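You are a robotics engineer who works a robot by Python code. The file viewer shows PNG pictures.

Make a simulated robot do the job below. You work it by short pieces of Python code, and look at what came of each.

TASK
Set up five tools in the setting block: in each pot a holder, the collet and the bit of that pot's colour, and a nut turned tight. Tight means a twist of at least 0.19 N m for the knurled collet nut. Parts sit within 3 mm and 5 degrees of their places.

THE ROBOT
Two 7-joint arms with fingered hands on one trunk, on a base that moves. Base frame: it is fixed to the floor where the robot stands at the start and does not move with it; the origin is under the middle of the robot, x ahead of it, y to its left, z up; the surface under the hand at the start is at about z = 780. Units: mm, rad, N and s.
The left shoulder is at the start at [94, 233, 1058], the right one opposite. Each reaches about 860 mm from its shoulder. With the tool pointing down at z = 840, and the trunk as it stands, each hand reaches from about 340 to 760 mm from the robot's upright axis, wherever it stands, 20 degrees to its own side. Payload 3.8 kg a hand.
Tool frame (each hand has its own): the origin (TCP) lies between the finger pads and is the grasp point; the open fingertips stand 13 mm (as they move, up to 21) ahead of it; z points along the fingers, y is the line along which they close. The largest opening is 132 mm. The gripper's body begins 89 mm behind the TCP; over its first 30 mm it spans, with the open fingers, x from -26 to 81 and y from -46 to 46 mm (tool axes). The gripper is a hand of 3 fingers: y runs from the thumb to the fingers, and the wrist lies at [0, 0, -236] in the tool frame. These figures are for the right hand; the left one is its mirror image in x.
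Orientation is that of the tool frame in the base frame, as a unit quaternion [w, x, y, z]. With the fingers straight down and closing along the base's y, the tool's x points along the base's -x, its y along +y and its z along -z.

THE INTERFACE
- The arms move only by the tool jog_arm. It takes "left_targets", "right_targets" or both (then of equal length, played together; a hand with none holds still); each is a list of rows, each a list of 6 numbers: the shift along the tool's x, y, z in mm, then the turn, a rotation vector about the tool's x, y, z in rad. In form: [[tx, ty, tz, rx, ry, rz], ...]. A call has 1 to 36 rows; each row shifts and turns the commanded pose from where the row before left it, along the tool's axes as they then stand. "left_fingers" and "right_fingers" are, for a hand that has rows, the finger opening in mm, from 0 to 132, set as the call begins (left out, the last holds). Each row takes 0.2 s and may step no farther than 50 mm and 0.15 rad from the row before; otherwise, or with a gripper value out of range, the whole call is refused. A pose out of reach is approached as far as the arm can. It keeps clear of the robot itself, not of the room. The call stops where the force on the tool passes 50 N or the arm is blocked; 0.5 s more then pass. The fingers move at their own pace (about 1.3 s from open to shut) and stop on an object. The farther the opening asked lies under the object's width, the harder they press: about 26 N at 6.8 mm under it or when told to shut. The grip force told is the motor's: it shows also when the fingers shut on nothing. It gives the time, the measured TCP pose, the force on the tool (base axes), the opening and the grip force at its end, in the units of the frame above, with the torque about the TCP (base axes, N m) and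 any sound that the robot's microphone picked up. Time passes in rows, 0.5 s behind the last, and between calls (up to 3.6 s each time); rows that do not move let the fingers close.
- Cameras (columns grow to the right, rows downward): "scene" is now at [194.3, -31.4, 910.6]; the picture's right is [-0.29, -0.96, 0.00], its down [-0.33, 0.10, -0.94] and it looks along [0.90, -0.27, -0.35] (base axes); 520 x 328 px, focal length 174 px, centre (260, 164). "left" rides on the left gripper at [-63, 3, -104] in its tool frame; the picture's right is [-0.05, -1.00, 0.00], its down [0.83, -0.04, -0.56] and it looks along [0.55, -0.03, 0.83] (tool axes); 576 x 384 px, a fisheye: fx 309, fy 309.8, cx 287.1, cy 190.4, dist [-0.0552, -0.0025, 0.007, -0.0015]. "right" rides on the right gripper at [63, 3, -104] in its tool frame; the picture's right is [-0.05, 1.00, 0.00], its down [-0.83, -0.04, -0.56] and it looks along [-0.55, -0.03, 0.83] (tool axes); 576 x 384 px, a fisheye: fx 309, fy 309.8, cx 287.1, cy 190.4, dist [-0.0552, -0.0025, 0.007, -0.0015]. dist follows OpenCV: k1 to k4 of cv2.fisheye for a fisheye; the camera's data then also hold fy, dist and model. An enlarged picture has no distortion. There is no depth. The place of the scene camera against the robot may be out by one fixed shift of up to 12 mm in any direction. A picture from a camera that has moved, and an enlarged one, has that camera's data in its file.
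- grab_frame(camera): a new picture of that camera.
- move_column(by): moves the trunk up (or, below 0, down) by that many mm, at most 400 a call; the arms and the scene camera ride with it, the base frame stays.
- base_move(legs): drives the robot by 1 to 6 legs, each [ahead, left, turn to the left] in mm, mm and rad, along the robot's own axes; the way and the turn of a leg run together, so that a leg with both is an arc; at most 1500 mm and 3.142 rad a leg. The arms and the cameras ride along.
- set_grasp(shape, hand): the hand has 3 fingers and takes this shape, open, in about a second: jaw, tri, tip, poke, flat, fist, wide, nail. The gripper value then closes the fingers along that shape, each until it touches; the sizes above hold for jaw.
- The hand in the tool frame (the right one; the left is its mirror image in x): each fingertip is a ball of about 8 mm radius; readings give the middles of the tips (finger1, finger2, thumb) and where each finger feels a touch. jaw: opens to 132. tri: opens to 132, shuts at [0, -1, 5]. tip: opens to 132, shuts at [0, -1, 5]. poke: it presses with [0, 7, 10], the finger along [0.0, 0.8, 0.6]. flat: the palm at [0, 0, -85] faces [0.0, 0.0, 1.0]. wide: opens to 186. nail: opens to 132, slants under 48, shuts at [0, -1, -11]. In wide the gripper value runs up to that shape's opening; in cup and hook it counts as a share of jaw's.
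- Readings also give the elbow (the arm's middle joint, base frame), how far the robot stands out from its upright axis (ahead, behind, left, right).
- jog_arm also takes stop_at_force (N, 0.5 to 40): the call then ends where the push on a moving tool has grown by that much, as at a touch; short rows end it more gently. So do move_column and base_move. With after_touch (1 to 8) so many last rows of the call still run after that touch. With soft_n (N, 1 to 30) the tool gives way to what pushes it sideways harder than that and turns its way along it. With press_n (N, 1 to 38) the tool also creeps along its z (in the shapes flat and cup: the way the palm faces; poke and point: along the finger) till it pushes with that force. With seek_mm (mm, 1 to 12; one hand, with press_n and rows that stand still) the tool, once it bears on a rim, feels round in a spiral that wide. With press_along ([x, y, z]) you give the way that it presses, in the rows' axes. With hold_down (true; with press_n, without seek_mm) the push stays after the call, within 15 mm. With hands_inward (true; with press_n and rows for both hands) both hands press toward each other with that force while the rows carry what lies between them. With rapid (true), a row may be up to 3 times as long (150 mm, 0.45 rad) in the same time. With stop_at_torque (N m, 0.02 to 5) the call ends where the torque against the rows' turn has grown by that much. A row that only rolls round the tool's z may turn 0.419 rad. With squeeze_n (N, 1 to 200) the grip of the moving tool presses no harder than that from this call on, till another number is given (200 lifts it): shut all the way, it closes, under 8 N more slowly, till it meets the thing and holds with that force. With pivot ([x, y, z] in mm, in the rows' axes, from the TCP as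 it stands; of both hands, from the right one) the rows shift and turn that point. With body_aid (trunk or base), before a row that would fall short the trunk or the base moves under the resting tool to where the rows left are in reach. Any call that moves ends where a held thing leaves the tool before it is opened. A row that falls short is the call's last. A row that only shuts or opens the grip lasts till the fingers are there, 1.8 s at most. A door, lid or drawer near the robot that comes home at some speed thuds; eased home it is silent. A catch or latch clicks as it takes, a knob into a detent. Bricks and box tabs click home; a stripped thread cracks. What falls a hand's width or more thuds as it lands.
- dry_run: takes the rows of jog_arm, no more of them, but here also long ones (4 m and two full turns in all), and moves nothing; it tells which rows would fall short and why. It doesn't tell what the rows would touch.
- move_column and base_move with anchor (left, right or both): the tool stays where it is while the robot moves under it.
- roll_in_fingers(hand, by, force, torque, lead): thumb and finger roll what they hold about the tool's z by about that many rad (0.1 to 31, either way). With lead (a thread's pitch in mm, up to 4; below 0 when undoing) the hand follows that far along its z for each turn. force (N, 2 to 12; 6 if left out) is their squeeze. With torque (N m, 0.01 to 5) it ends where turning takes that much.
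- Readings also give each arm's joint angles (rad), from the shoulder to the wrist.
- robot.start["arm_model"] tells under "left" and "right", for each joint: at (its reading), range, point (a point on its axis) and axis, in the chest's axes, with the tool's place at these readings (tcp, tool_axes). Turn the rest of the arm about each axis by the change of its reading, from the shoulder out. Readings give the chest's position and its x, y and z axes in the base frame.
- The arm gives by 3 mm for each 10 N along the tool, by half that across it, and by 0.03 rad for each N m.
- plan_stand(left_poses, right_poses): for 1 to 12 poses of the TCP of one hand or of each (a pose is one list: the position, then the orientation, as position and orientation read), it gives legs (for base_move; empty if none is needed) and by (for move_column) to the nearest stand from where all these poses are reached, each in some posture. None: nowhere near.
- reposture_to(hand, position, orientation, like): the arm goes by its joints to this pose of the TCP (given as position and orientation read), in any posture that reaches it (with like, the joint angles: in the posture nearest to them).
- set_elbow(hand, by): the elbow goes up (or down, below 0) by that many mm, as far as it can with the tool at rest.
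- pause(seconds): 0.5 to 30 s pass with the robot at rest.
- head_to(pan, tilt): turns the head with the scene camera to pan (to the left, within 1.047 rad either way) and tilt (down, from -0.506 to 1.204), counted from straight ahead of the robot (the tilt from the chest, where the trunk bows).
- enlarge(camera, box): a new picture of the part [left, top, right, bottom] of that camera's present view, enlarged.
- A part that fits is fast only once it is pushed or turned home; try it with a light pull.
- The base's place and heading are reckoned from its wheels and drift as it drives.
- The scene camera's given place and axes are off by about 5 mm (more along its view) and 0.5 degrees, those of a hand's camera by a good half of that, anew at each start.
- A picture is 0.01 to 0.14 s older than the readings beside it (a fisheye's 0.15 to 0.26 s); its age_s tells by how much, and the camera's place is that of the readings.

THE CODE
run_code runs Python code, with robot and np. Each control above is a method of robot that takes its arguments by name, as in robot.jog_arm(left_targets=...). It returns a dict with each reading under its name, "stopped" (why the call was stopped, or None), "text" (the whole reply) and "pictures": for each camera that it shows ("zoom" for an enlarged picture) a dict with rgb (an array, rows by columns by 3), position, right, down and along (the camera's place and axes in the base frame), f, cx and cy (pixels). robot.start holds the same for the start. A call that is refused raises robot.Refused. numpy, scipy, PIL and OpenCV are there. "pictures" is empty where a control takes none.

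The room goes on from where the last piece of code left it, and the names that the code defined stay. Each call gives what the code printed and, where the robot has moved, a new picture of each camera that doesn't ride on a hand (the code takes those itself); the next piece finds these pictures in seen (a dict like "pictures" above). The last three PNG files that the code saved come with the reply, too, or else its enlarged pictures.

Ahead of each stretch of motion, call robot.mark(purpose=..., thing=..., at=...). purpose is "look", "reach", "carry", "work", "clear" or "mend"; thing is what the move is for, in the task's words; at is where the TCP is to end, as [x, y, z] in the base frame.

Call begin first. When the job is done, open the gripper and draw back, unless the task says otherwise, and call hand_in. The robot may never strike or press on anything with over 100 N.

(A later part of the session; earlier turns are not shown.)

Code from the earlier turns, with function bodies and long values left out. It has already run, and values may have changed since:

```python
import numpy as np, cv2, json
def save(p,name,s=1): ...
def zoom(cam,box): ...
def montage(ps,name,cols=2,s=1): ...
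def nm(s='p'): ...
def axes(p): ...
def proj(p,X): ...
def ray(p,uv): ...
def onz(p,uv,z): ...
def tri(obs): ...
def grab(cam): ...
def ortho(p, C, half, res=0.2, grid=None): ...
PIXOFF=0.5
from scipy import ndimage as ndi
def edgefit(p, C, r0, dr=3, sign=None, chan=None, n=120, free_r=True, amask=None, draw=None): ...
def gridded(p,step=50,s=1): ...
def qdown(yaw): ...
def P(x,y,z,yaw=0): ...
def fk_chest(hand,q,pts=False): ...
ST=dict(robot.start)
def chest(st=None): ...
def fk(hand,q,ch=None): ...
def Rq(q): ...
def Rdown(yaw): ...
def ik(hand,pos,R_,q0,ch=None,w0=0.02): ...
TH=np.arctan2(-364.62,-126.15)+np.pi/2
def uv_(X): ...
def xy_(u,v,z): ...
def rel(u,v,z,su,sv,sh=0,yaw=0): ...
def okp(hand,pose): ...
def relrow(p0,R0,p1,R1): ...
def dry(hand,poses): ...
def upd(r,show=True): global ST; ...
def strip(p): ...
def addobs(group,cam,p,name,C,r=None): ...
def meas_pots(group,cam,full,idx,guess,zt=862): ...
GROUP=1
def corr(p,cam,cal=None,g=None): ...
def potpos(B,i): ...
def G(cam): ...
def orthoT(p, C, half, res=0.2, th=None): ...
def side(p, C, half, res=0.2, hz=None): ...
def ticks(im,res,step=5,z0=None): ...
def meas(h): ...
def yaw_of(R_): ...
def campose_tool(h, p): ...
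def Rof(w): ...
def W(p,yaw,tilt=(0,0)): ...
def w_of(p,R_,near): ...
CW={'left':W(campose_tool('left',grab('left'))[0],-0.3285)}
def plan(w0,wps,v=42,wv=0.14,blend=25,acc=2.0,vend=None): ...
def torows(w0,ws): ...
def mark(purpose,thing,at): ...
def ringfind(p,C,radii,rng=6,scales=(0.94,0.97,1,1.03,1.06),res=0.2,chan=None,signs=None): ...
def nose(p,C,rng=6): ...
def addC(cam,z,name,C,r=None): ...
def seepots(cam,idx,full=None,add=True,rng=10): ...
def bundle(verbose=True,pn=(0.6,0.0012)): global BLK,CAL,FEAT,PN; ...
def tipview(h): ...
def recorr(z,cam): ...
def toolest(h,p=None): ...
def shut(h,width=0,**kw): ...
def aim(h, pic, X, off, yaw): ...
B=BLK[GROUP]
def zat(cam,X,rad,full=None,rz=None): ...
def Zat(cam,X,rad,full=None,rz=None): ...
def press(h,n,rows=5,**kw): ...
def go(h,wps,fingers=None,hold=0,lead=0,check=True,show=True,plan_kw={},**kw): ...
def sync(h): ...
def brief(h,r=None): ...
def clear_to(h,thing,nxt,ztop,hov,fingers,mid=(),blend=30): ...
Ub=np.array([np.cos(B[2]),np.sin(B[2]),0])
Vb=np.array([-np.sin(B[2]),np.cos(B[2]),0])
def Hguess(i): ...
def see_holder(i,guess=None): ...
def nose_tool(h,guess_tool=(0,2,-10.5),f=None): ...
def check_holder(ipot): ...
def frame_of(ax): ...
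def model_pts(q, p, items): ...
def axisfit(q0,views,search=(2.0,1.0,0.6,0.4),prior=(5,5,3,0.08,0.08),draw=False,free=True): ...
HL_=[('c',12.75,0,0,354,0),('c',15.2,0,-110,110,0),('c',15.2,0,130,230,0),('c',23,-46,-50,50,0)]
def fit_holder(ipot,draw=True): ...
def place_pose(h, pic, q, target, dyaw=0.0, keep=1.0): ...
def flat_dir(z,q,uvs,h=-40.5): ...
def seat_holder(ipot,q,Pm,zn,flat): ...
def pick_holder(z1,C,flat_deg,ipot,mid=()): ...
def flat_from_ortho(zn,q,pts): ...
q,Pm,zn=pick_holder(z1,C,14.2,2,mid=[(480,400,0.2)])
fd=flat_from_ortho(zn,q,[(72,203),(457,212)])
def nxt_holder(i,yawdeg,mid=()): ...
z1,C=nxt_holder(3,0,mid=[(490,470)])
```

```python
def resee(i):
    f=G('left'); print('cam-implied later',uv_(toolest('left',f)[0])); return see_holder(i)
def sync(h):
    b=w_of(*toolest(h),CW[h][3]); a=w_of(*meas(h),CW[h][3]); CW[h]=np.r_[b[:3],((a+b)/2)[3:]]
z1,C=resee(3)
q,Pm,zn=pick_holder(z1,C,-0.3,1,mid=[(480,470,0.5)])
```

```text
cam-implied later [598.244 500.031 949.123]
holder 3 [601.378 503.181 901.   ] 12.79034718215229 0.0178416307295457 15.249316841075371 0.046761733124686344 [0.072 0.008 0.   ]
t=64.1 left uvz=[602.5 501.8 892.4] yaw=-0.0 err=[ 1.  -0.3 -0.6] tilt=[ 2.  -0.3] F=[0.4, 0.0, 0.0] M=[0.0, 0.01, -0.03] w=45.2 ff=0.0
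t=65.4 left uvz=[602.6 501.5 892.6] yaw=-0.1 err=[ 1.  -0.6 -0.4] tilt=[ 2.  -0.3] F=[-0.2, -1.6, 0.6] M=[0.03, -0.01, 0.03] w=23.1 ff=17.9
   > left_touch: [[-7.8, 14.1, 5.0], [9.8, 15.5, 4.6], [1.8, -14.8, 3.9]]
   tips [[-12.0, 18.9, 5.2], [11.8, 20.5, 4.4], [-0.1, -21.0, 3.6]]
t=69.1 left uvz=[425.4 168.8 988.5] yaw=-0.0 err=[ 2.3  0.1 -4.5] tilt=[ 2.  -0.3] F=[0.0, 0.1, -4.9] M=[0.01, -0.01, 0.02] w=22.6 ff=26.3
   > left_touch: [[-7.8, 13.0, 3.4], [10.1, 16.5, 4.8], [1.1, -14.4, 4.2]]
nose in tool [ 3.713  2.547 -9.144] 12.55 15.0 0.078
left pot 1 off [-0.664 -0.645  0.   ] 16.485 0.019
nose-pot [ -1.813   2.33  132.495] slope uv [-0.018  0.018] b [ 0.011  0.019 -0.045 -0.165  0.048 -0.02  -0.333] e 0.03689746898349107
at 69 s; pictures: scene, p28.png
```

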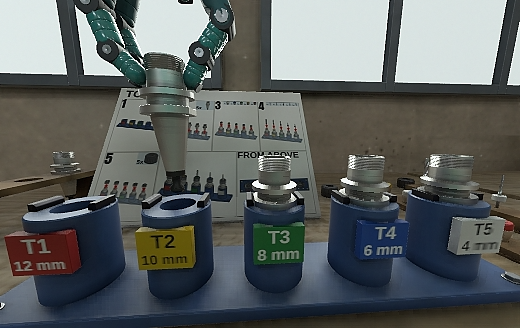

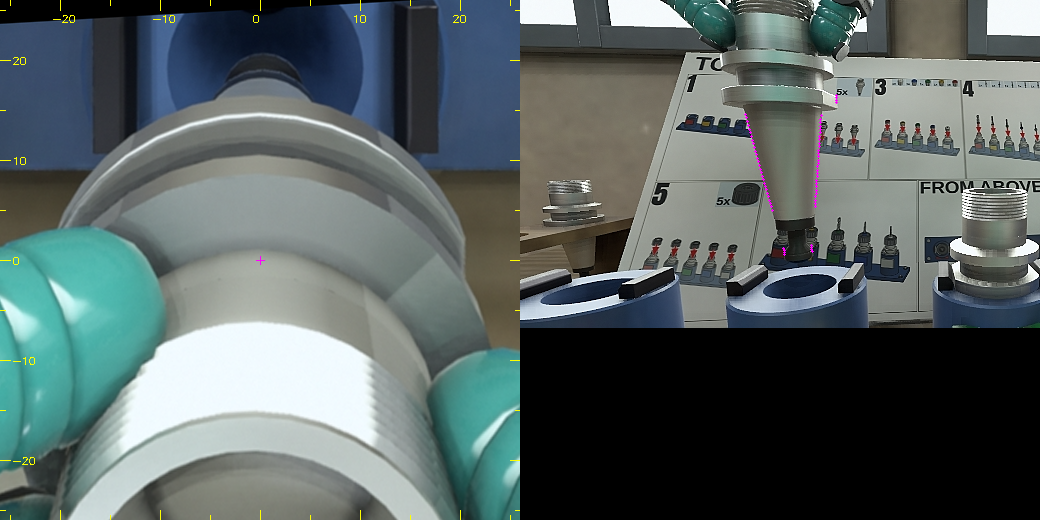

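```python
seat_holder(1,q,Pm,zn,-1.5)
```

```text
t=70.6 left uvz=[428.2 164.3 909. ] yaw=1.6 err=[ 2.6 -2.4 -2.7] tilt=[27.5  7.9] F=[-0.4, -0.2, -4.5] M=[0.01, 0.01, -0.01] w=22.6 ff=26.0
   > left_touch: [[-8.7, 12.8, 4.4], [10.0, 15.9, 5.6], [1.3, -13.5, 4.6]]
t=72.0 left uvz=[426.7 166.5 901.6] yaw=1.6 err=[  1.9   0.1 -10.1] tilt=[23.6  8.5] F=[1.8, 0.2, 3.6] M=[0.03, 0.01, 0.01] w=22.6 ff=25.7
   > left_touch: [[-8.4, 13.0, 4.0], [10.0, 15.3, 4.8], [1.2, -15.1, 3.2]]
   mean [1.17, 0.22, -0.21]
at 72 s; pictures: scene, p29.png
```

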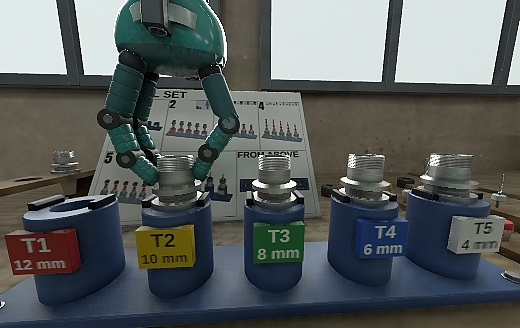

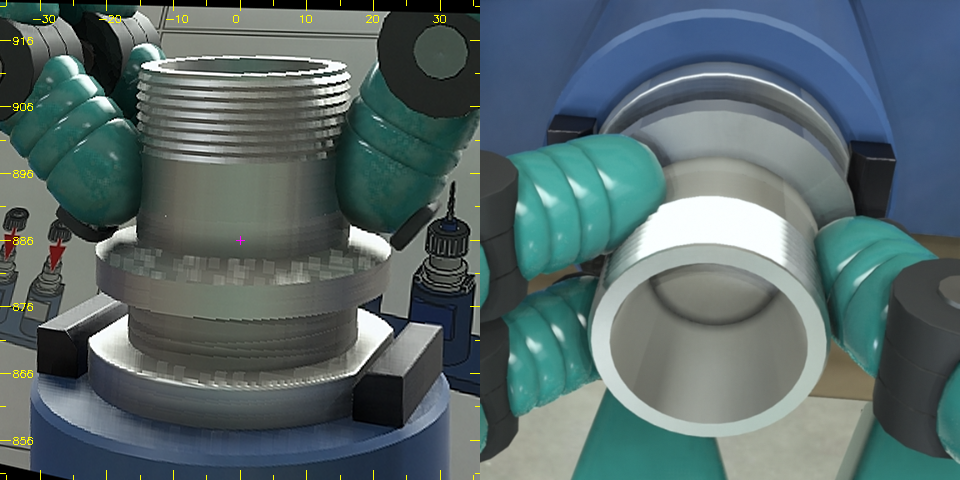

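```python
z1,C=nxt_holder(4,0,mid=[(500,480)]); print(ST['left_joint angles'],ST['left_elbow'])
```

```text
t=78.1 left uvz=[668.5 501.7 945.2] yaw=0.4 err=[ 0.3  0.2 -0.8] tilt=[2.6 3.6] F=[-0.1, -1.0, -0.1] M=[0.02, 0.01, -0.01] w=55.9 ff=0.1
cam-implied now [667.68  501.477 945.67 ] [128.1, 70.2, 1048.7]
holder 4 [669.067 502.5   901.   ] 12.867772628824172 0.020617997146652023 15.343574977859925 0.05860523247538474 [ 0.066 -0.006  0.   ]
[2.025, 1.269, -1.21, 1.073, -1.487, 1.791, -1.283] [542.9, 399.2, 1113.2]
at 78 s; pictures: scene, p30.png
```

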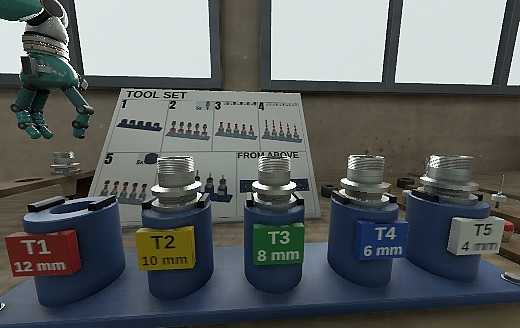

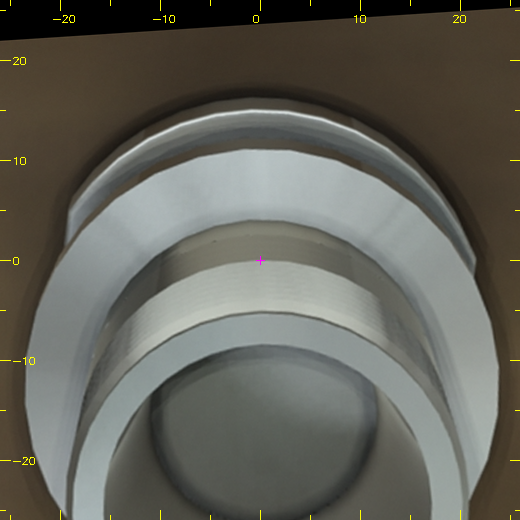

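```python
C=z1['position']+(C-z1['position'])*12.75/12.868
q,Pm,zn=pick_holder(z1,C,-7.4,0,mid=[(490,480,0.6)])
```

```text
t=79.5 left uvz=[670.  501.  894.6] yaw=0.4 err=[ 0.3 -0.1  0.2] tilt=[ 1.3 -4.3] F=[0.1, -0.3, -0.6] M=[0.0, 0.0, -0.05] w=45.5 ff=0.1
t=80.8 left uvz=[670.4 501.4 893.2] yaw=0.4 err=[ 0.8  0.1 -1.2] tilt=[ 1.3 -4.3] F=[0.8, -0.1, -0.3] M=[-0.01, 0.01, 0.02] w=24.6 ff=22.0
   > left_touch: [[-6.2, 11.9, 5.3], [8.1, 13.3, 5.1], [1.2, -15.3, 4.4]]
   tips [[-12.3, 17.5, 5.1], [11.6, 20.2, 5.1], [0.3, -23.1, 4.2]]
t=84.2 left uvz=[422.5 264.1 992.3] yaw=7.6 err=[-1.4  1.5 -0.7] tilt=[0. 0.] F=[-1.0, 0.0, -5.0] M=[0.02, -0.01, 0.03] w=22.9 ff=25.9
   > left_touch: [[-7.3, 13.3, 4.7], [9.5, 14.5, 5.1], [1.2, -14.9, 4.0]]
nose in tool [ 3.378  1.157 -7.03 ] 12.28 14.67 0.059
left pot 0 off [-0.702 -2.517  0.   ] 16.479 0.023
nose-pot [ -4.69    4.305 133.465] slope uv [-0.008  0.015] b [ 0.067  0.132  0.033  0.114 -0.883 -0.049 -0.149] e 0.03839026705491119
at 84 s; pictures: scene, p31.png
```

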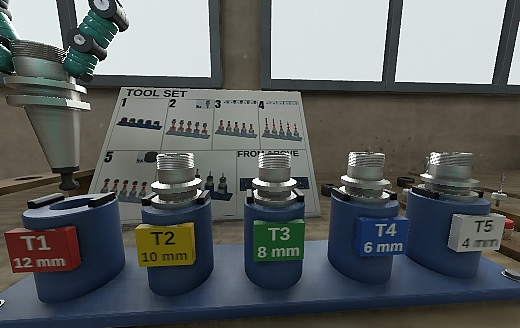

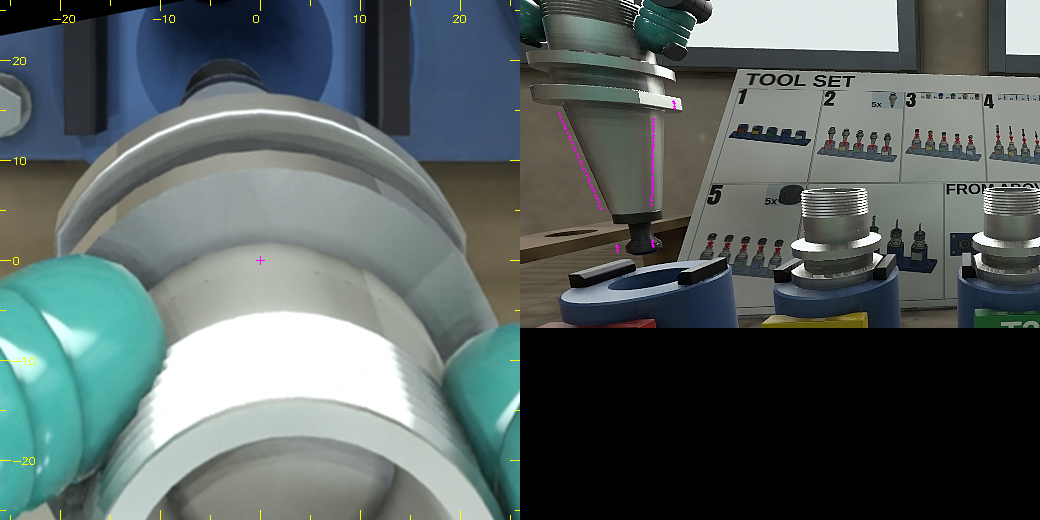

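```python
Pp=potpos(BLK[1],0); zs_=Zat('scene',Pp+[0,0,55],32,None,rz=70)
zp=Zat('scene',Pp,34,None,rz=14)
Cs,s_,sc=ringfind(zp,Pp,[16.35],6,signs=[1]); Cs,rs,es=edgefit(zp,Cs,16.35*s_,1.0,sign=1); print(uv_(Cs-Pp),rs,es)
i1=ticks(side(zs_,Pp+[0,0,55],36,0.2,hz=72)[0],0.2,z0=Pp[2]+55); i1[:,180]=i1[:,180]//2+np.array([127,0,127],np.uint8)
q2,b,e,ims=axisfit(np.r_[q[:3],0,0],[(zn,HL_)],search=(1.2,.7,.4),draw=True); print(uv_(q2[:3]-Pm),uv_(np.r_[q2[3:],0]),b,e)
montage([i1,ims[0]],nm(),2); print(ST['chest position'],zs_['raw']['position'])
```

```text
[0.165 0.518 0.   ] 16.16195319970776 0.18354234593812357
[ -4.346   4.363 133.967] [-0.006  0.016  0.   ] [-0.004  0.043 -0.053  0.012] 0.03556544387560348
[130.4, 69.7, 1046.0] [269.6  12.9 930.4]
at 84 s; pictures: p32.png
```

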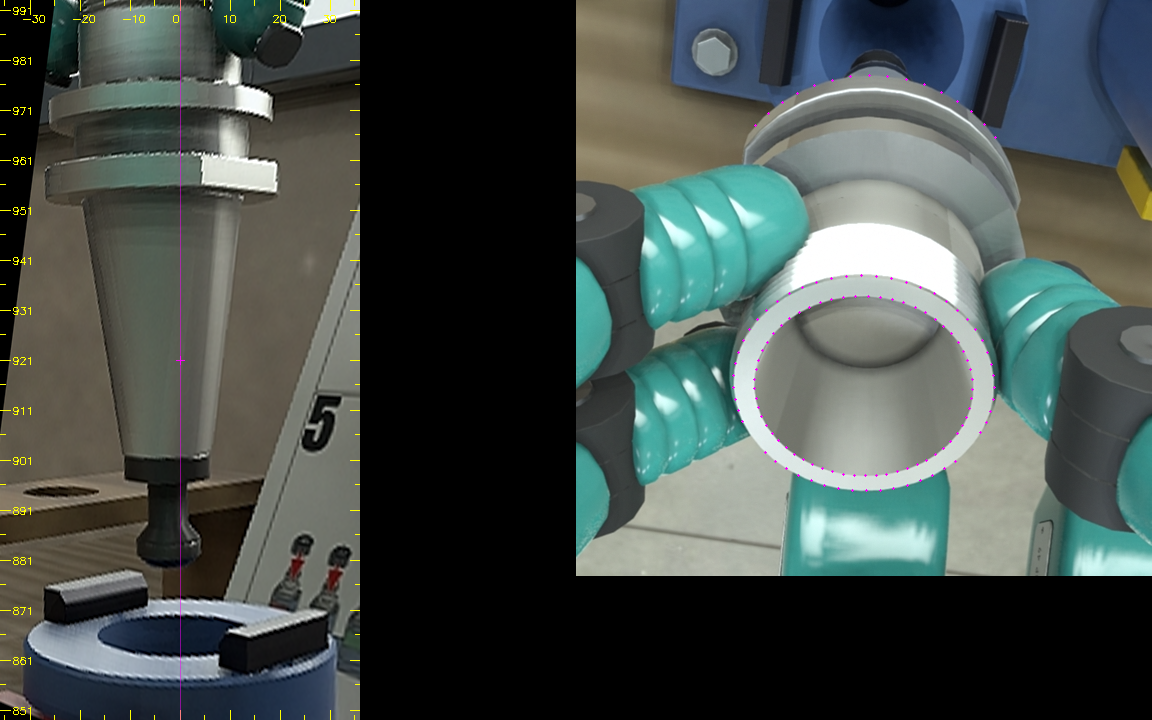

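```python
q=q2.copy(); q[:3]+=xy_(0.8,-0.7,0)
seat_holder(0,q,Pm,zn,-0.8)
f=G('left'); zn,X=nose_tool('left',f=f); o=seepots('left',[1],f,add=False); print(uv_(X),uv_(potpos(BLK[1],0)))
```

```text
t=85.8 left uvz=[426.5 261.7 911. ] yaw=8.3 err=[-0.5  2.4  0.7] tilt=[15.2 -9.5] F=[2.3, 2.4, -0.3] M=[0.02, -0.04, -0.04] w=22.9 ff=25.5
   > left_touch: [[-8.0, 13.2, 5.1], [9.1, 15.6, 5.1], [0.8, -14.8, 3.5]]
t=87.4 left uvz=[428.1 261.4 904.9] yaw=8.3 err=[ 0.9  1.6 -5.4] tilt=[15.2 -9.5] F=[3.9, 2.6, 4.7] M=[0.06, -0.01, 0.01] w=23.2 ff=26.1
   > left_touch: [[-8.3, 13.4, 4.6], [9.9, 15.7, 4.6], [1.1, -14.5, 3.3]]
   mean [2.0, 1.88, -1.33]
nose in tool [ 3.277  1.693 -7.3  ] 12.31 14.71 0.03
left pot 1 off [ 2.175 -3.991  0.   ] 18.284 0.263
[423.423 262.531 913.14 ] [424.04  264.645 865.609]
at 87 s; pictures: scene, p33.png
```

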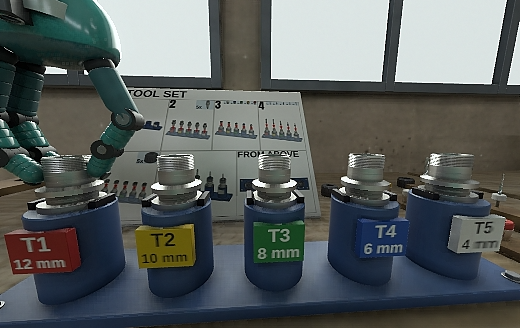

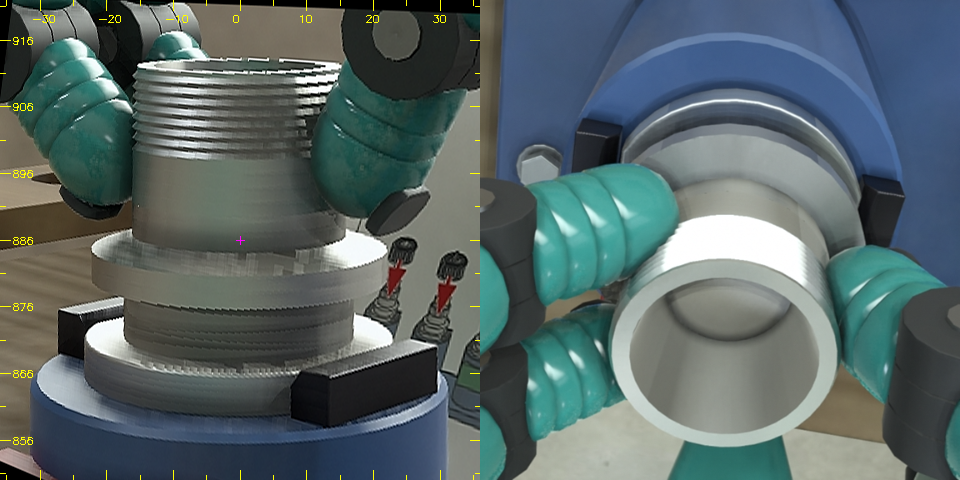

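```python
Rf=G('right'); Sf=G('scene')
cg={'blue':xy_(393,-253,810),'red':xy_(461,-253,810)}
ims=[]
for k,C in cg.items():
    z=Zat('right',C,24,Rf); ims.append(ticks(orthoT(z,C,20,0.1),0.1))
zs_=Zat('scene',xy_(666,-253,800),25,Sf); ims.append(ticks(side(zs_,xy_(666,-253,800),20,0.1)[0],0.1,z0=800))
for C in (xy_(394,-357,830),xy_(462,-357,830)):
    z=Zat('right',C+[0,0,20],30,Rf,rz=70); ims.append(cv2.resize(z['rgb'],(400,400)))
C=xy_(668,-357,850); zs_=Zat('scene',C,30,Sf,rz=50); ims.append(ticks(side(zs_,C,50,0.25)[0],0.25,z0=850))
montage(ims,nm(),3)
```

```text
at 87 s; pictures: p34.png
```

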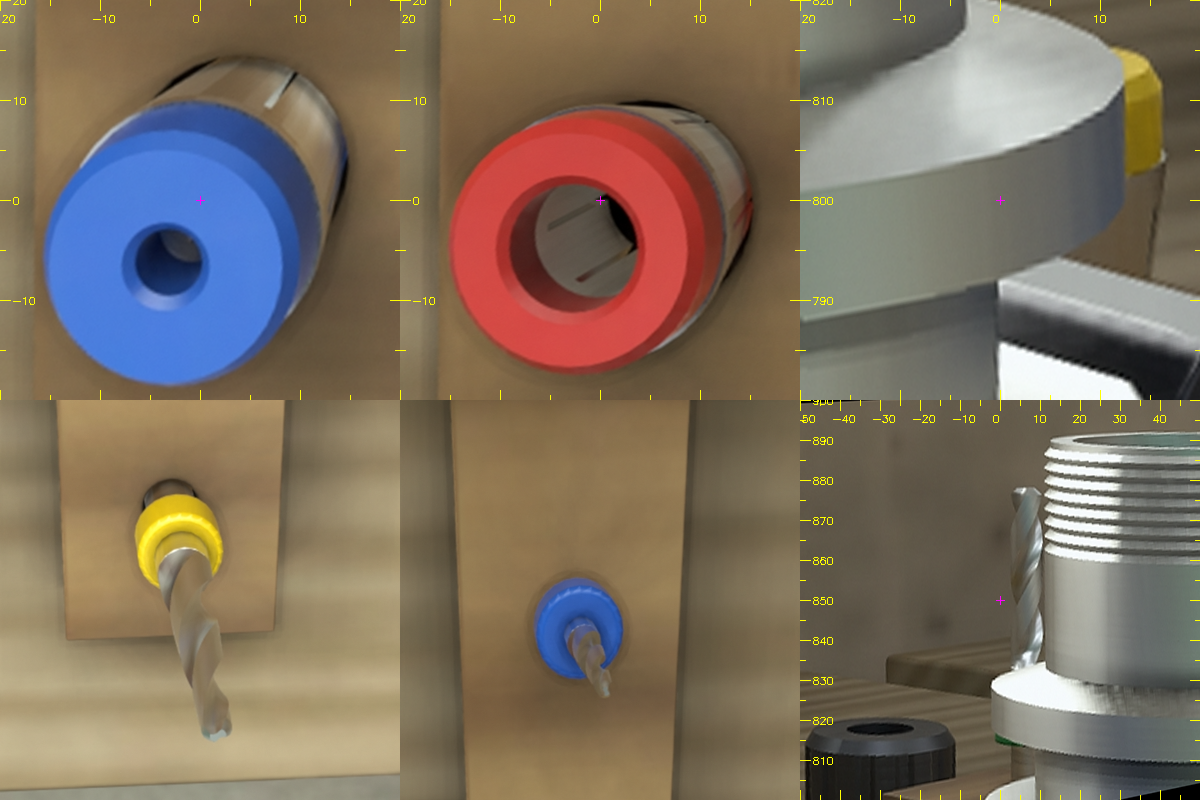

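```python
def go2(lw,rw,lf=None,rf=None,lk={},rk={}):
    a=plan(CW['left'],lw,**lk); b=plan(CW['right'],rw,**rk); n=max(len(a),len(b))
    ra=torows(CW['left'],a)+[[0.]*6]*(n-len(a)); rb=torows(CW['right'],b)+[[0.]*6]*(n-len(b))
    t=robot.dry_run(left_targets=ra,right_targets=rb)['text']
    if not t.startswith('every row'): print('DRY:',t); raise RuntimeError('dry')
    kw={}
    if lf is not None: kw['left_fingers']=float(lf)
    if rf is not None: kw['right_fingers']=float(rf)
    r=upd(robot.jog_arm(left_targets=ra,right_targets=rb,**kw)); CW['left']=a[-1].copy(); CW['right']=b[-1].copy(); brief('left',r); brief('right'); return r
def tiltT(yaw,alpha): return (Rdown(yaw)[:,0]*alpha)[:2]
YR=B[2]+np.pi
sync('right'); print(CW['right'])
lpark=W(xy_(545,530,1000),TH+np.radians(78),(Ub*-0.26)[:2])
print('tool z',uv_(Rof(lpark)[:,2]))
up=CW['left'].copy(); up[2]=975; up[4:]=0
mark('clear','holder',lpark)
r=upd(robot.jog_arm(left_targets=[[0.]*6],left_fingers=60.))
hov=W(xy_(457,-249,858),YR,tiltT(YR,-0.03))
mark('reach','red collet',hov)
mid=hov.copy(); mid[2]=930
r=go2([up,lpark],[mid,hov],rf=48,lk=dict(blend=35),rk=dict(blend=60,v=25))
Lf=G('left'); Rf=G('right'); montage([Lf,Rf],nm(),2)
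print(ST['left_joint angles'],ST['right_joint angles'])
```

```text
[ 305.917 -454.635  984.901    2.806    0.001   -0.002]
tool z [-0.002 -0.257 -0.966]
t=92.5 left uvz=[545.  531.2 996.7] yaw=78.2 err=[ 0.4  1.1 -3.3] tilt=[-244.7   93.7] F=[-1.5, -0.1, -1.2] M=[0.02, 0.0, -0.02] w=59.3 ff=0.1
t=92.5 right uvz=[ 460.  -247.8  857.6] yaw=179.3 err=[ 3.2  0.1 -0.4] tilt=[-27.8  15. ] F=[0.3, -0.1, -0.5] M=[-0.04, 0.03, -0.02] w=46.5 ff=0.0
[2.004, 1.719, -1.187, 1.445, -1.086, 1.78, 0.091] [1.134, 1.778, -0.525, 2.166, -1.398, 1.552, -0.756]
at 93 s; pictures: scene, p35.png
```

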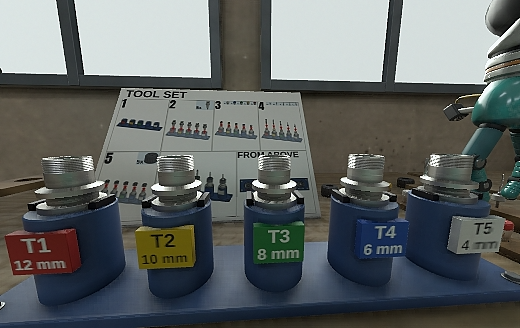

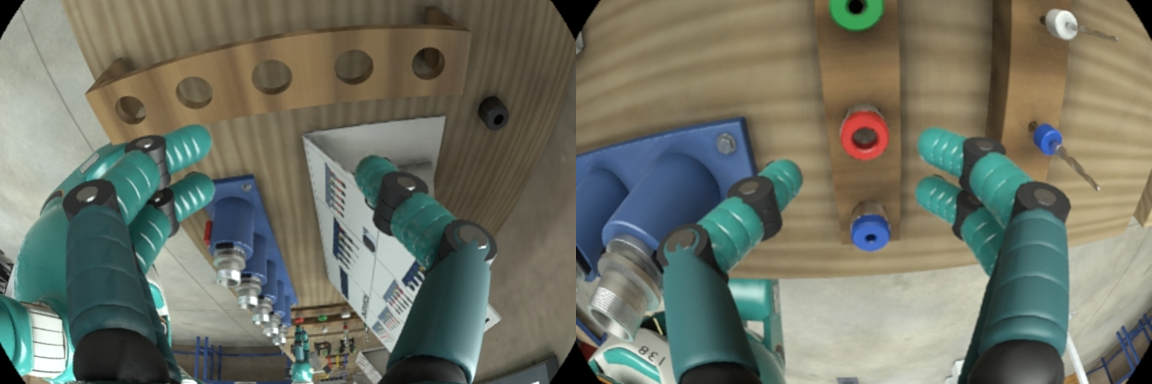

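```python
print('nut5',uv_(onz(Lf,(497,118),802)))
zprev=z  # unused
Rf=G('right'); C=xy_(457,-250,814); z1=Zat('right',C-[0,0,5],20,Rf)
C1,s_,sc=ringfind(z1,C,[7.2,12.3],7,scales=np.arange(0.92,1.08,0.02)); print(uv_(C1),s_,sc)
for r0 in (7.2,11.2,12.3):
    print(r0,*[uv_(x) if np.ndim(x) else x for x in edgefit(z1,C1,r0*s_,0.6,chan=[0.33,0.33,0.33])])
zn5=Zat('left',onz(Lf,(495,115),795),32,Lf)
montage([ticks(orthoT(z1,C1,18,0.0625),0.0625),zn5],nm(),2)
```

```text
nut5 [815.555 395.285 802.   ]
[ 456.571 -251.207  814.   ] 1.04 0.5211594840595247
7.2 [ 456.479 -251.314  814.   ] 7.408918088350728 0.01498614164336054
11.2 [ 456.424 -251.32   814.   ] 11.608803241368397 0.031451774444430924
12.3 [ 456.894 -251.058  814.   ] 13.090412393603158 0.11362813502941815
at 93 s; pictures: p36.png
```

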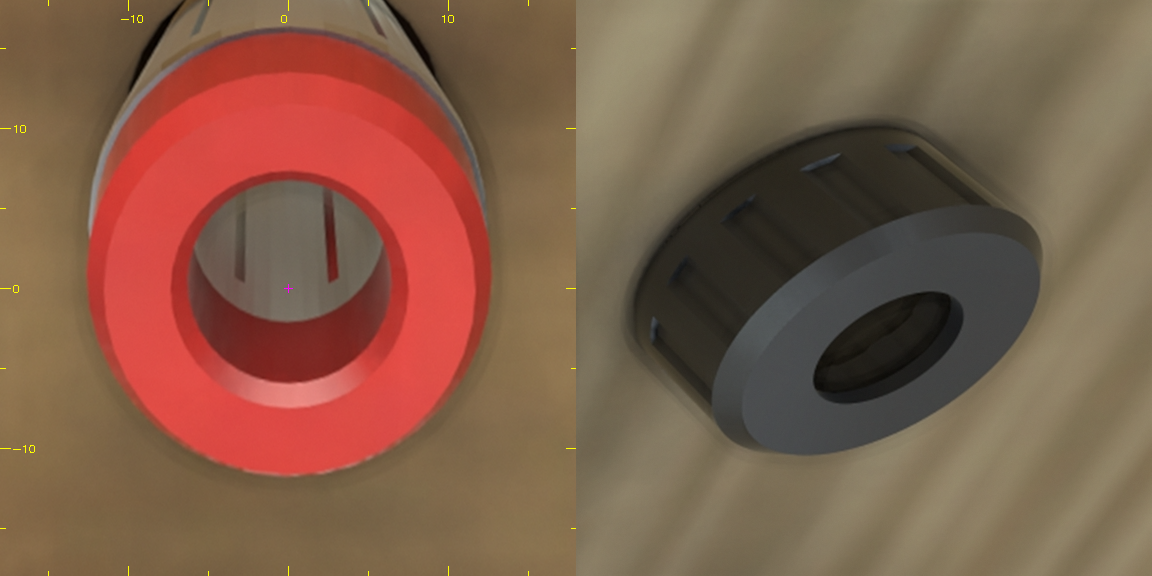

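```python
DIA={'red':12,'yellow':10,'green':8,'blue':6,'white':4}; POT={'red':0,'yellow':1,'green':2,'blue':3,'white':4}
RT=11.5
def top_collet(h,col,g,rng=7,f=None,scales=np.arange(0.95,1.055,0.0125)):
    f=f or G(h); rh=DIA[col]/2+1.35
    z=Zat(h,g-[0,0,5],20,f); C,s,sc=ringfind(z,g,[rh,RT+0.3],rng,scales=scales,res=0.12)
    Ci,ri,ei=edgefit(z,C,rh*s,0.5)
    d=z['position']-C; ac=np.arctan2(d[1],d[0]); far=lambda a:np.cos(a-ac)<-0.25
    Co,ro,eo=edgefit(z,Ci,RT*ri/rh,0.5)
    print(col,'top',uv_(Ci),'r',round(ri,3),round(ei,3),round(ro,3),round(eo,3),np.round(uv_(Co-Ci)[:2],2))
    return z,Ci,ri/rh,ro/RT
def pick_collet(col,z1,C,mid=()):
    sync('right'); y=YR; tl=tiltT(y,-0.03)
    p,R_=campose_tool('right',z1)
    tg=W(C-Rof(W([0,0,0],y,tl))@[0,1.6,0.0],y,tl); up=tg.copy(); up[2]+=22
    mark('reach',col+' collet',tg)
    go('right',[up,tg],fingers=40,plan_kw=dict(v=25)); shut('right',0)
    assert 13<ST['right_grip_width']<26
    Pp=potpos(BLK[GROUP],POT[col]); hov=W(Pp-Rdown(y)@[0,1.6,0],y,tl); hov[2]=958
    up=CW['right'].copy(); up[2]=975; over=hov.copy(); over[2]=975; over[:3]-=Vb*25
    mark('carry',col+' collet',hov); go('right',[up,*mid,over,hov],plan_kw=dict(blend=[55]+[60]*len(mid)+[40],v=40))
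C=onz(z1,proj(z1,xy_(456.46,-251.32,814)),815)
pick_collet('red',z1,C)
Pp=potpos(BLK[1],0); Rf=G('right'); print(ST['right_joint angles'])
zr=Zat('right',Pp+[0,0,66],30,Rf,rz=35); zs_=Zat('scene',Pp+[0,0,66],26,None,rz=36); zl=Zat('left',Pp+[0,0,66],30,None,rz=36)
montage([cv2.resize(zr['rgb'],(480,480)),ticks(side(zs_,Pp+[0,0,66],27,0.15,hz=36)[0],0.15,z0=Pp[2]+66),ticks(side(zl,Pp+[0,0,66],27,0.15,hz=36)[0],0.15,z0=Pp[2]+66)],nm(),3)
```

```text
t=93.6 right uvz=[ 458.9 -250.4  816.8] yaw=179.9 err=[ 1.6 -1.3  1.8] tilt=[-33.2   7.6] F=[0.1, -0.1, 0.4] M=[-0.01, 0.0, 0.0] w=39.2 ff=0.0
t=94.9 right uvz=[ 459.2 -250.3  817. ] yaw=179.9 err=[ 1.9 -1.3  2. ] tilt=[-33.2   7.6] F=[0.1, 1.1, -0.3] M=[0.04, 0.0, 0.01] w=16.4 ff=26.2
   > right_touch: [[8.2, 12.7, 5.2], [-7.1, 12.6, 4.4], [0.8, -10.0, 5.2]]
   tips [[12.0, 18.2, 5.6], [-12.5, 17.1, 5.2], [-0.3, -16.1, 4.1]]
t=99.1 right uvz=[421.7 264.  961.1] yaw=179.9 err=[-3.  -1.4  3.1] tilt=[-31.2   7.3] F=[0.1, -0.7, -0.6] M=[-0.01, 0.01, -0.03] w=15.9 ff=26.3
   > right_touch: [[8.4, 13.8, 5.0], [-7.1, 11.9, 4.6], [1.1, -8.9, 4.2]]
[2.405, 0.302, -1.21, 1.464, -1.286, 1.719, 0.159]
at 99 s; pictures: scene, p37.png
```

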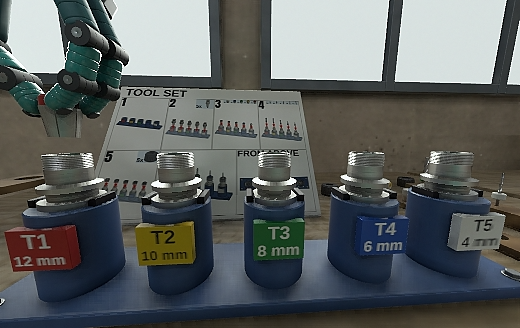

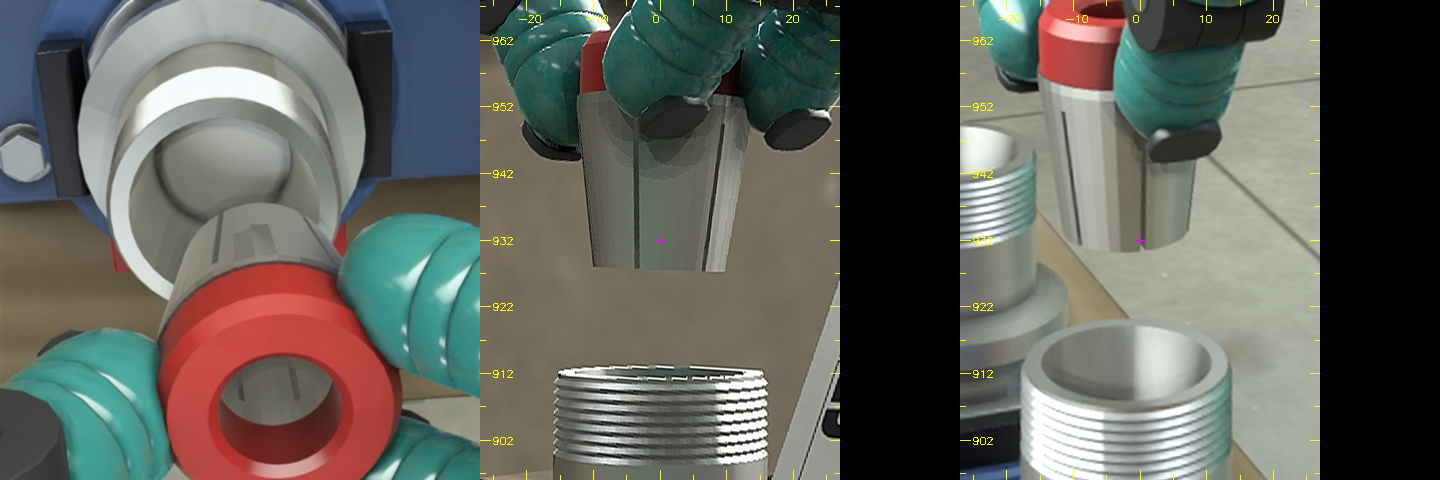

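```python
ZN=912.0
def nosepos(i): return np.r_[potpos(BLK[GROUP],i)[:2],ZN]
NOSE={'right':[('c',12.75,0,95,265,0),('c',15.2,0,95,265,0)],
      'scene':[('s',15.9,-15,15.9,-24,(-1,1),0),('c',15.2,0,130,230,0),('c',22.3,-34.5,-50,50,0)],
      'left':[('s',15.9,-15,15.9,-24,(-1,1),0),('c',12.75,0,0,354,0),('c',15.2,0,100,260,0)]}
def shifted(z,d):
    z=dict(z); z['position']=z['position']+d; return z
def reg(cam,z,N,items,search=(4,2.5,1.2,.6,.4),prior=(3,3,2),init=None):
    q0=np.r_[N if init is None else init,0,0]
    q,b,e,ims=axisfit(q0,[(z,items)],search=search,prior=(*prior,1e-4,1e-4),free=False,draw=True)
    print('  reg',cam,np.round(uv_(q[:3]-N),2),round(e,3)); return N-q[:3],ims[0]
def coarse(z,N,items,rng=5,step=0.25):
    # brute-force picture shift of a model; returns the 3D start point
    g=ndi.gaussian_filter(z['rgb'].astype(np.float32),(1.2,1.2,0)); gy,gx=np.gradient(g,axis=(0,1))
    q=np.r_[N,0,0] if len(N)==3 else N
    P_,N_,_,_=model_pts(q,z,items); uv=proj(z,P_)-PIXOFF; ax=np.array([0,0,1.])
    iss=np.concatenate([[items[k][0]=='s'] for k in _]); tg=np.cross(N_,ax); tg[iss]=ax
    tt=proj(z,P_+tg*.5)-proj(z,P_); nn=np.c_[tt[:,1],-tt[:,0]]; nn/=np.linalg.norm(nn,axis=1,keepdims=True)
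    d=q[:3]-z['position']; d/=np.linalg.norm(d); e1=np.cross(d,ax); e1/=np.linalg.norm(e1); e2=np.cross(d,e1)
    o=np.arange(-rng,rng+1e-6,step); D=(o[:,None,None]*e1+o[None,:,None]*e2).reshape(-1,3)
    U=proj(z,P_[None]+D[:,None])-PIXOFF; H,W_=g.shape[:2]
    xi=np.clip(np.round(U[...,0]).astype(int),0,W_-1); yi=np.clip(np.round(U[...,1]).astype(int),0,H-1)
    m=np.linalg.norm(gx[yi,xi]*nn[None,:,0,None]+gy[yi,xi]*nn[None,:,1,None],axis=-1); sc=(m/(m+6)).mean(1)-0.0005*np.linalg.norm(D,axis=1)
    return q[:3]+D[sc.argmax()]
def views3(N,hc,rad,rz,target,cams=('right','scene','left'),hand='right'):
    V={}; dr={}
    for cam in cams:
        z=Zat(cam,N+[0,0,hc],rad+(4 if cam==hand else 0),None,rz=rz)
        c0=coarse(z,N,target[cam]); d,im=reg(cam,z,N,target[cam],search=(1.2,.7,.4),init=c0); V[cam]=shifted(z,d); dr[cam]=im
    return V,dr
def COLLET(col):
    rh=DIA[col]/2+1.35; cone=('s',11.75,-18.5,9.9,-35,(-1,1),0)
    return {'right':[('c',rh,0,0,354,0),('c',RT,0,0,354,0),('c',9.8,-36,-35,35,0)],'scene':[cone,('c',9.8,-36,-60,60,0)],'left':[cone,('c',9.8,-36,-60,60,0)]}
def overlay(V,dr,q,model,size=420):
    ims=[]
    for cam,z in V.items():
        im=dr[cam].copy()
        if cam in model:
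            for uv in proj(z,model_pts(q,z,model[cam])[0]): cv2.circle(im,(int(uv[0]),int(uv[1])),1,(0,255,0) ,-1)
        s=size/im.shape[0]; im=cv2.resize(im,None,fx=s,fy=s,interpolation=cv2.INTER_AREA if s<1 else cv2.INTER_CUBIC); ims.append(im)
    save(np.hstack(ims),nm())
def fit_collet(col,show=True):
    N=nosepos(POT[col]); V,dr=views3(N,20,26,38,NOSE); M=COLLET(col)
    p,R_=campose_tool('right',V['right']); p=p+(V['right']['position']-corr(V['right']['raw'],'right')['position'])
    g=p+R_@[0,1.6,0]; g=coarse(V['right'],g,M['right'][:2],rng=4,step=0.2)
    q,b,e,_=axisfit(np.r_[g,0,0],[(V['right'],M['right'][:2])],search=(1,.6,.4),free=False,prior=(3,3,3,.02,.02))
    q,b,e,_=axisfit(q,[(V[c],M[c]) for c in V],search=(2.5,1.5,.8),free=False,prior=(2,2,2,.06,.06))
    q,b,e,_=axisfit(q,[(V[c],M[c]) for c in V],search=(.7,.4))
    print('top-nose',uv_(q[:3]-N),'slope',uv_(np.r_[q[3:],0])[:2],'b',np.round(b,2),'e',round(e,3))
    if show: overlay(V,dr,q,M)
    return q,N,V,p
q,N,V,p=fit_collet('red')
```

```text
reg right [-0.45  0.86  1.01] 0.09
  reg scene [ 1.33  1.71 -4.17] 0.068
  reg left [ 1.71 -1.22  1.12] 0.086
top-nose [-3.62  -4.945 47.022] slope [ 0.026 -0.032] b [ 0.04  0.09  0.08 -0.71 -0.   -0.44 -1.01] e 0.024
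at 99 s; pictures: p38.png
```

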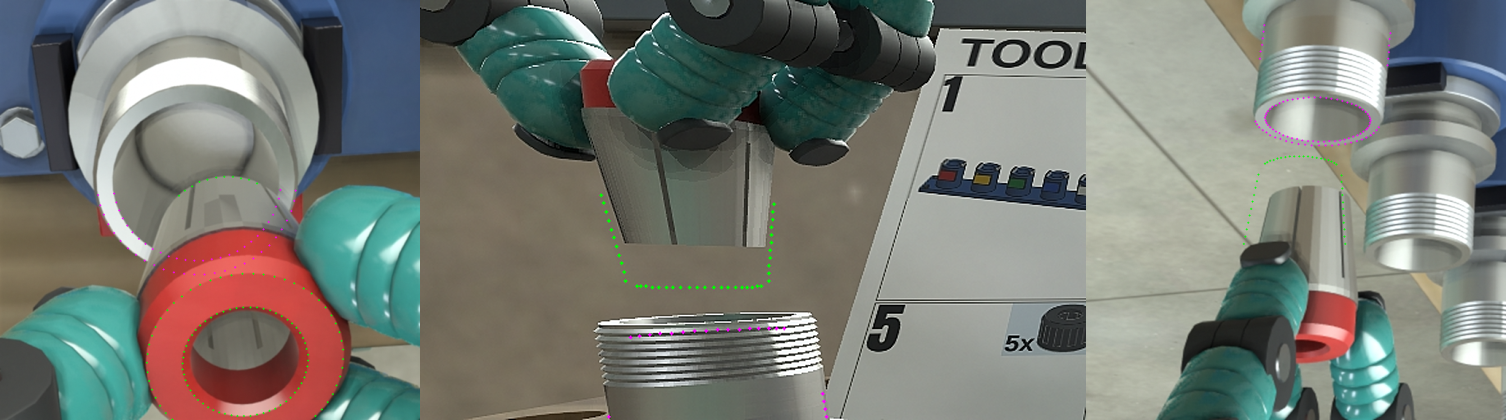

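```python
NOSE['right']=[('c',12.75,0,-85,85,0),('c',15.2,0,-85,85,0)]
NOSE['scene']=[('s',15.9,-15,15.9,-24,(-1,1),0),('s',15.9,-2,15.9,-12,(-1,1),0),('c',15.2,0,120,240,0)]
def coarse(z,N,items,rng=5,step=0.25,rng2=None):
    g=ndi.gaussian_filter(z['rgb'].astype(np.float32),(1.2,1.2,0)); gy,gx=np.gradient(g,axis=(0,1))
    q=np.r_[N,0,0] if len(N)==3 else N
    P_,N_,_,I_=model_pts(q,z,items); ax=np.array([0,0,1.])
    iss=np.array([items[k][0]=='s' for k in I_]); tg=np.cross(N_,ax); tg[iss]=ax
    tt=proj(z,P_+tg*.5)-proj(z,P_); nn=np.c_[tt[:,1],-tt[:,0]]; nn/=np.linalg.norm(nn,axis=1,keepdims=True)
    d=q[:3]-z['position']; d/=np.linalg.norm(d); e1=np.cross(d,ax); e1/=np.linalg.norm(e1); e2=np.cross(d,e1)
    o=np.arange(-rng,rng+1e-6,step); r2=rng if rng2 is None else rng2; o2=np.arange(-r2,r2+1e-6,step)
    D=(o[:,None,None]*e1+o2[None,:,None]*e2).reshape(-1,3)
    U=proj(z,P_[None]+D[:,None])-PIXOFF; H,W_=g.shape[:2]
    xi=np.clip(np.round(U[...,0]).astype(int),0,W_-1); yi=np.clip(np.round(U[...,1]).astype(int),0,H-1)
    m=np.linalg.norm(gx[yi,xi]*nn[None,:,0,None]+gy[yi,xi]*nn[None,:,1,None],axis=-1); sc=(m/(m+6)).mean(1)-0.0005*np.linalg.norm(D,axis=1)
    return q[:3]+D[sc.argmax()]
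def views3(N,hc,rad,rz,target,cams=('right','scene','left'),hand='right'):
    V={}; dr={}
    for cam in cams:
        z=Zat(cam,N+[0,0,hc],rad+(4 if cam==hand else 0),None,rz=rz)
        c0=coarse(z,N,target[cam],rng=2.5 if cam=='scene' else 5,rng2=0.75 if cam=='scene' else 5)
        d,im=reg(cam,z,N,target[cam],search=(.8,.5,.4),init=c0,prior=(1.5,1.5,1.0)); V[cam]=shifted(z,d); dr[cam]=im
    return V,dr
def tool_in(V,h='right'):
    p,R_=campose_tool(h,V[h]); return p+(V[h]['position']-corr(V[h]['raw'],h)['position']),R_
def fit_collet(col,show=True):
    N=nosepos(POT[col]); V,dr=views3(N,20,26,38,NOSE); M=COLLET(col)
    p,R_=tool_in(V); g=p+R_@[0,1.6,0]; g=coarse(V['right'],g,M['right'][:2],rng=4,step=0.2)
    gs=coarse(V['scene'],g,M['scene'],rng=3,rng2=7); g=onz(V['right'],proj(V['right'],g),gs[2])
    q,b,e,_=axisfit(np.r_[g,0,0],[(V[c],M[c]) for c in V],search=(2,1.2,.8),free=False,prior=(2,2,2,.06,.06))
    q,b,e,_=axisfit(q,[(V[c],M[c]) for c in V],search=(.7,.4))
    print('top-nose',uv_(q[:3]-N),'slope',uv_(np.r_[q[3:],0])[:2],'b',np.round(b,2),'e',round(e,3),'in tool',R_.T@(q[:3]-p))
    if show: overlay(V,dr,q,M)
    return q,N,V
q,N,V=fit_collet('red')
```

```text
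reg right [-0.69  1.02 -0.01] 0.058
  reg scene [-0.08 -0.04 -0.48] 0.116
  reg left [ 1.76 -1.07  1.2 ] 0.082
top-nose [-1.145 -5.014 51.709] slope [0.003 0.002] b [-0.17 -0.29 -0.11  0.26  0.   -0.   -0.03] e 0.059 in tool [ 2.387  3.866 -2.799]
at 99 s; pictures: p39.png
```

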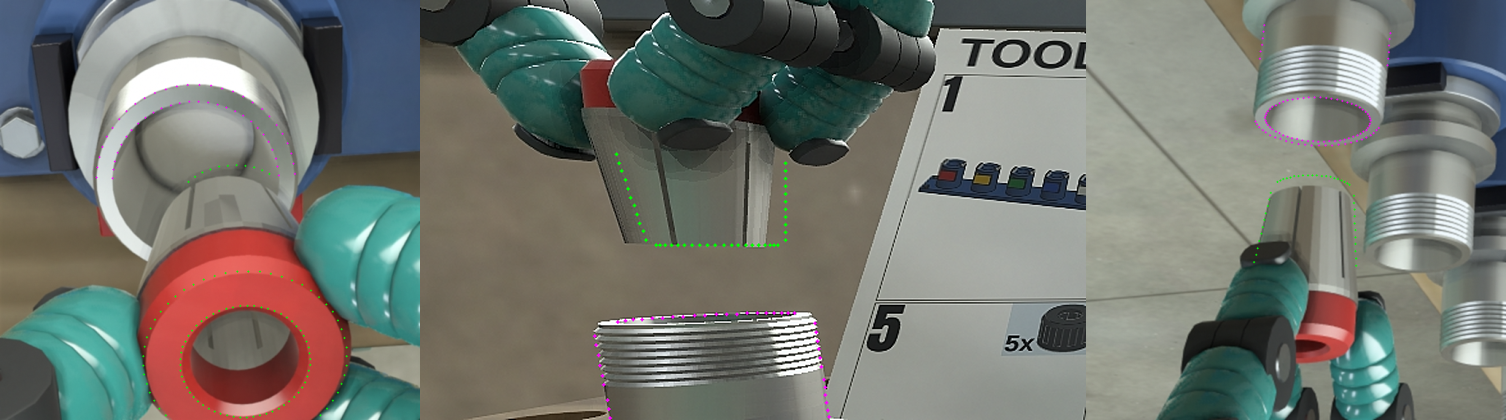

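```python
r=upd(robot.pause(seconds=0.5)); brief('right')
q,N,V=fit_collet('red')
```

```text
t=99.6 right uvz=[421.7 263.6 961.4] yaw=180.0 err=[-3.1 -1.8  3.4] tilt=[-29.6   5. ] F=[0.1, -0.4, -1.5] M=[-0.01, -0.01, 0.0] w=15.9 ff=25.9
  reg right [ 0.27 -0.4   0.77] 0.041
  reg scene [-0.16 -0.06 -0.48] 0.146
  reg left [ 1.77 -0.9   1.07] 0.055
top-nose [-0.456 -3.204 51.831] slope [0.001 0.008] b [-0.26 -0.43  0.01  0.33 -0.   -0.07  0.2 ] e 0.073 in tool [ 3.178  3.861 -3.985]
at 100 s; pictures: scene, p40.png
```

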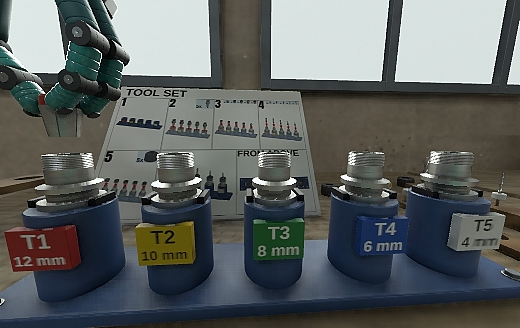

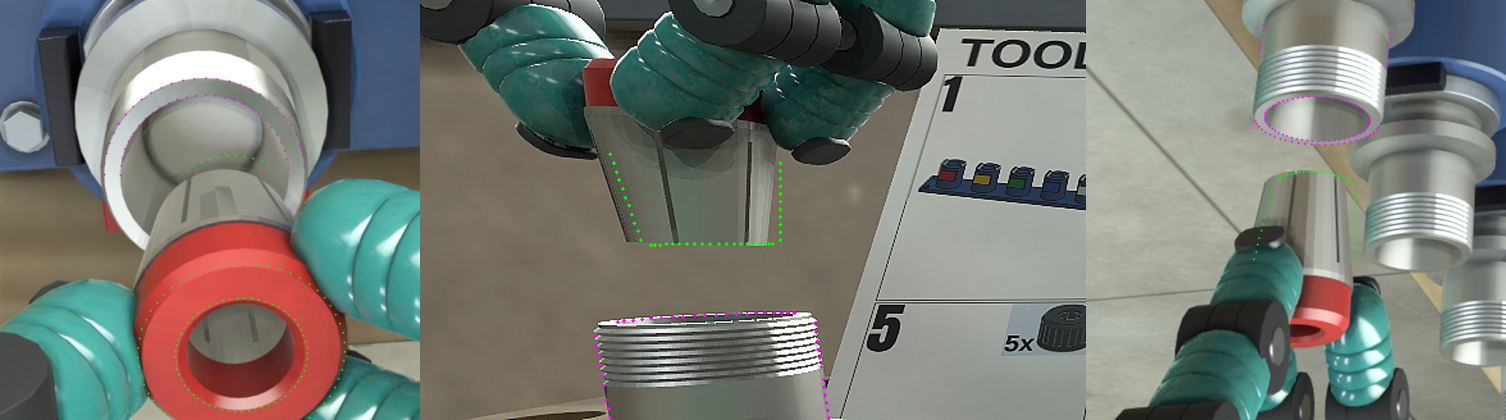

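```python
def COLLET(col):
    rh=DIA[col]/2+1.35; cone=('s',11.6,-17.5,9.8,-33,(-1,1),0)
    return {'right':[('c',rh,0,0,354,0),('c',RT,0,0,354,0),('c',9.7,-34,-35,35,0)],'scene':[cone,('c',9.7,-34,-60,60,0)],'left':[cone,('c',9.7,-34,-60,60,0)]}
q,N,V=fit_collet('red')
```

```text
reg right [ 0.28 -0.4   0.78] 0.053
  reg scene [-0.18 -0.08 -0.5 ] 0.138
  reg left [ 1.82 -0.78  1.12] 0.057
top-nose [-1.467 -3.262 50.202] slope [ 0.019 -0.034] b [-0.17 -0.26 -0.03  0.21 -0.    0.17 -0.03] e 0.022 in tool [ 2.168  3.875 -2.378]
at 100 s; pictures: p41.png
```

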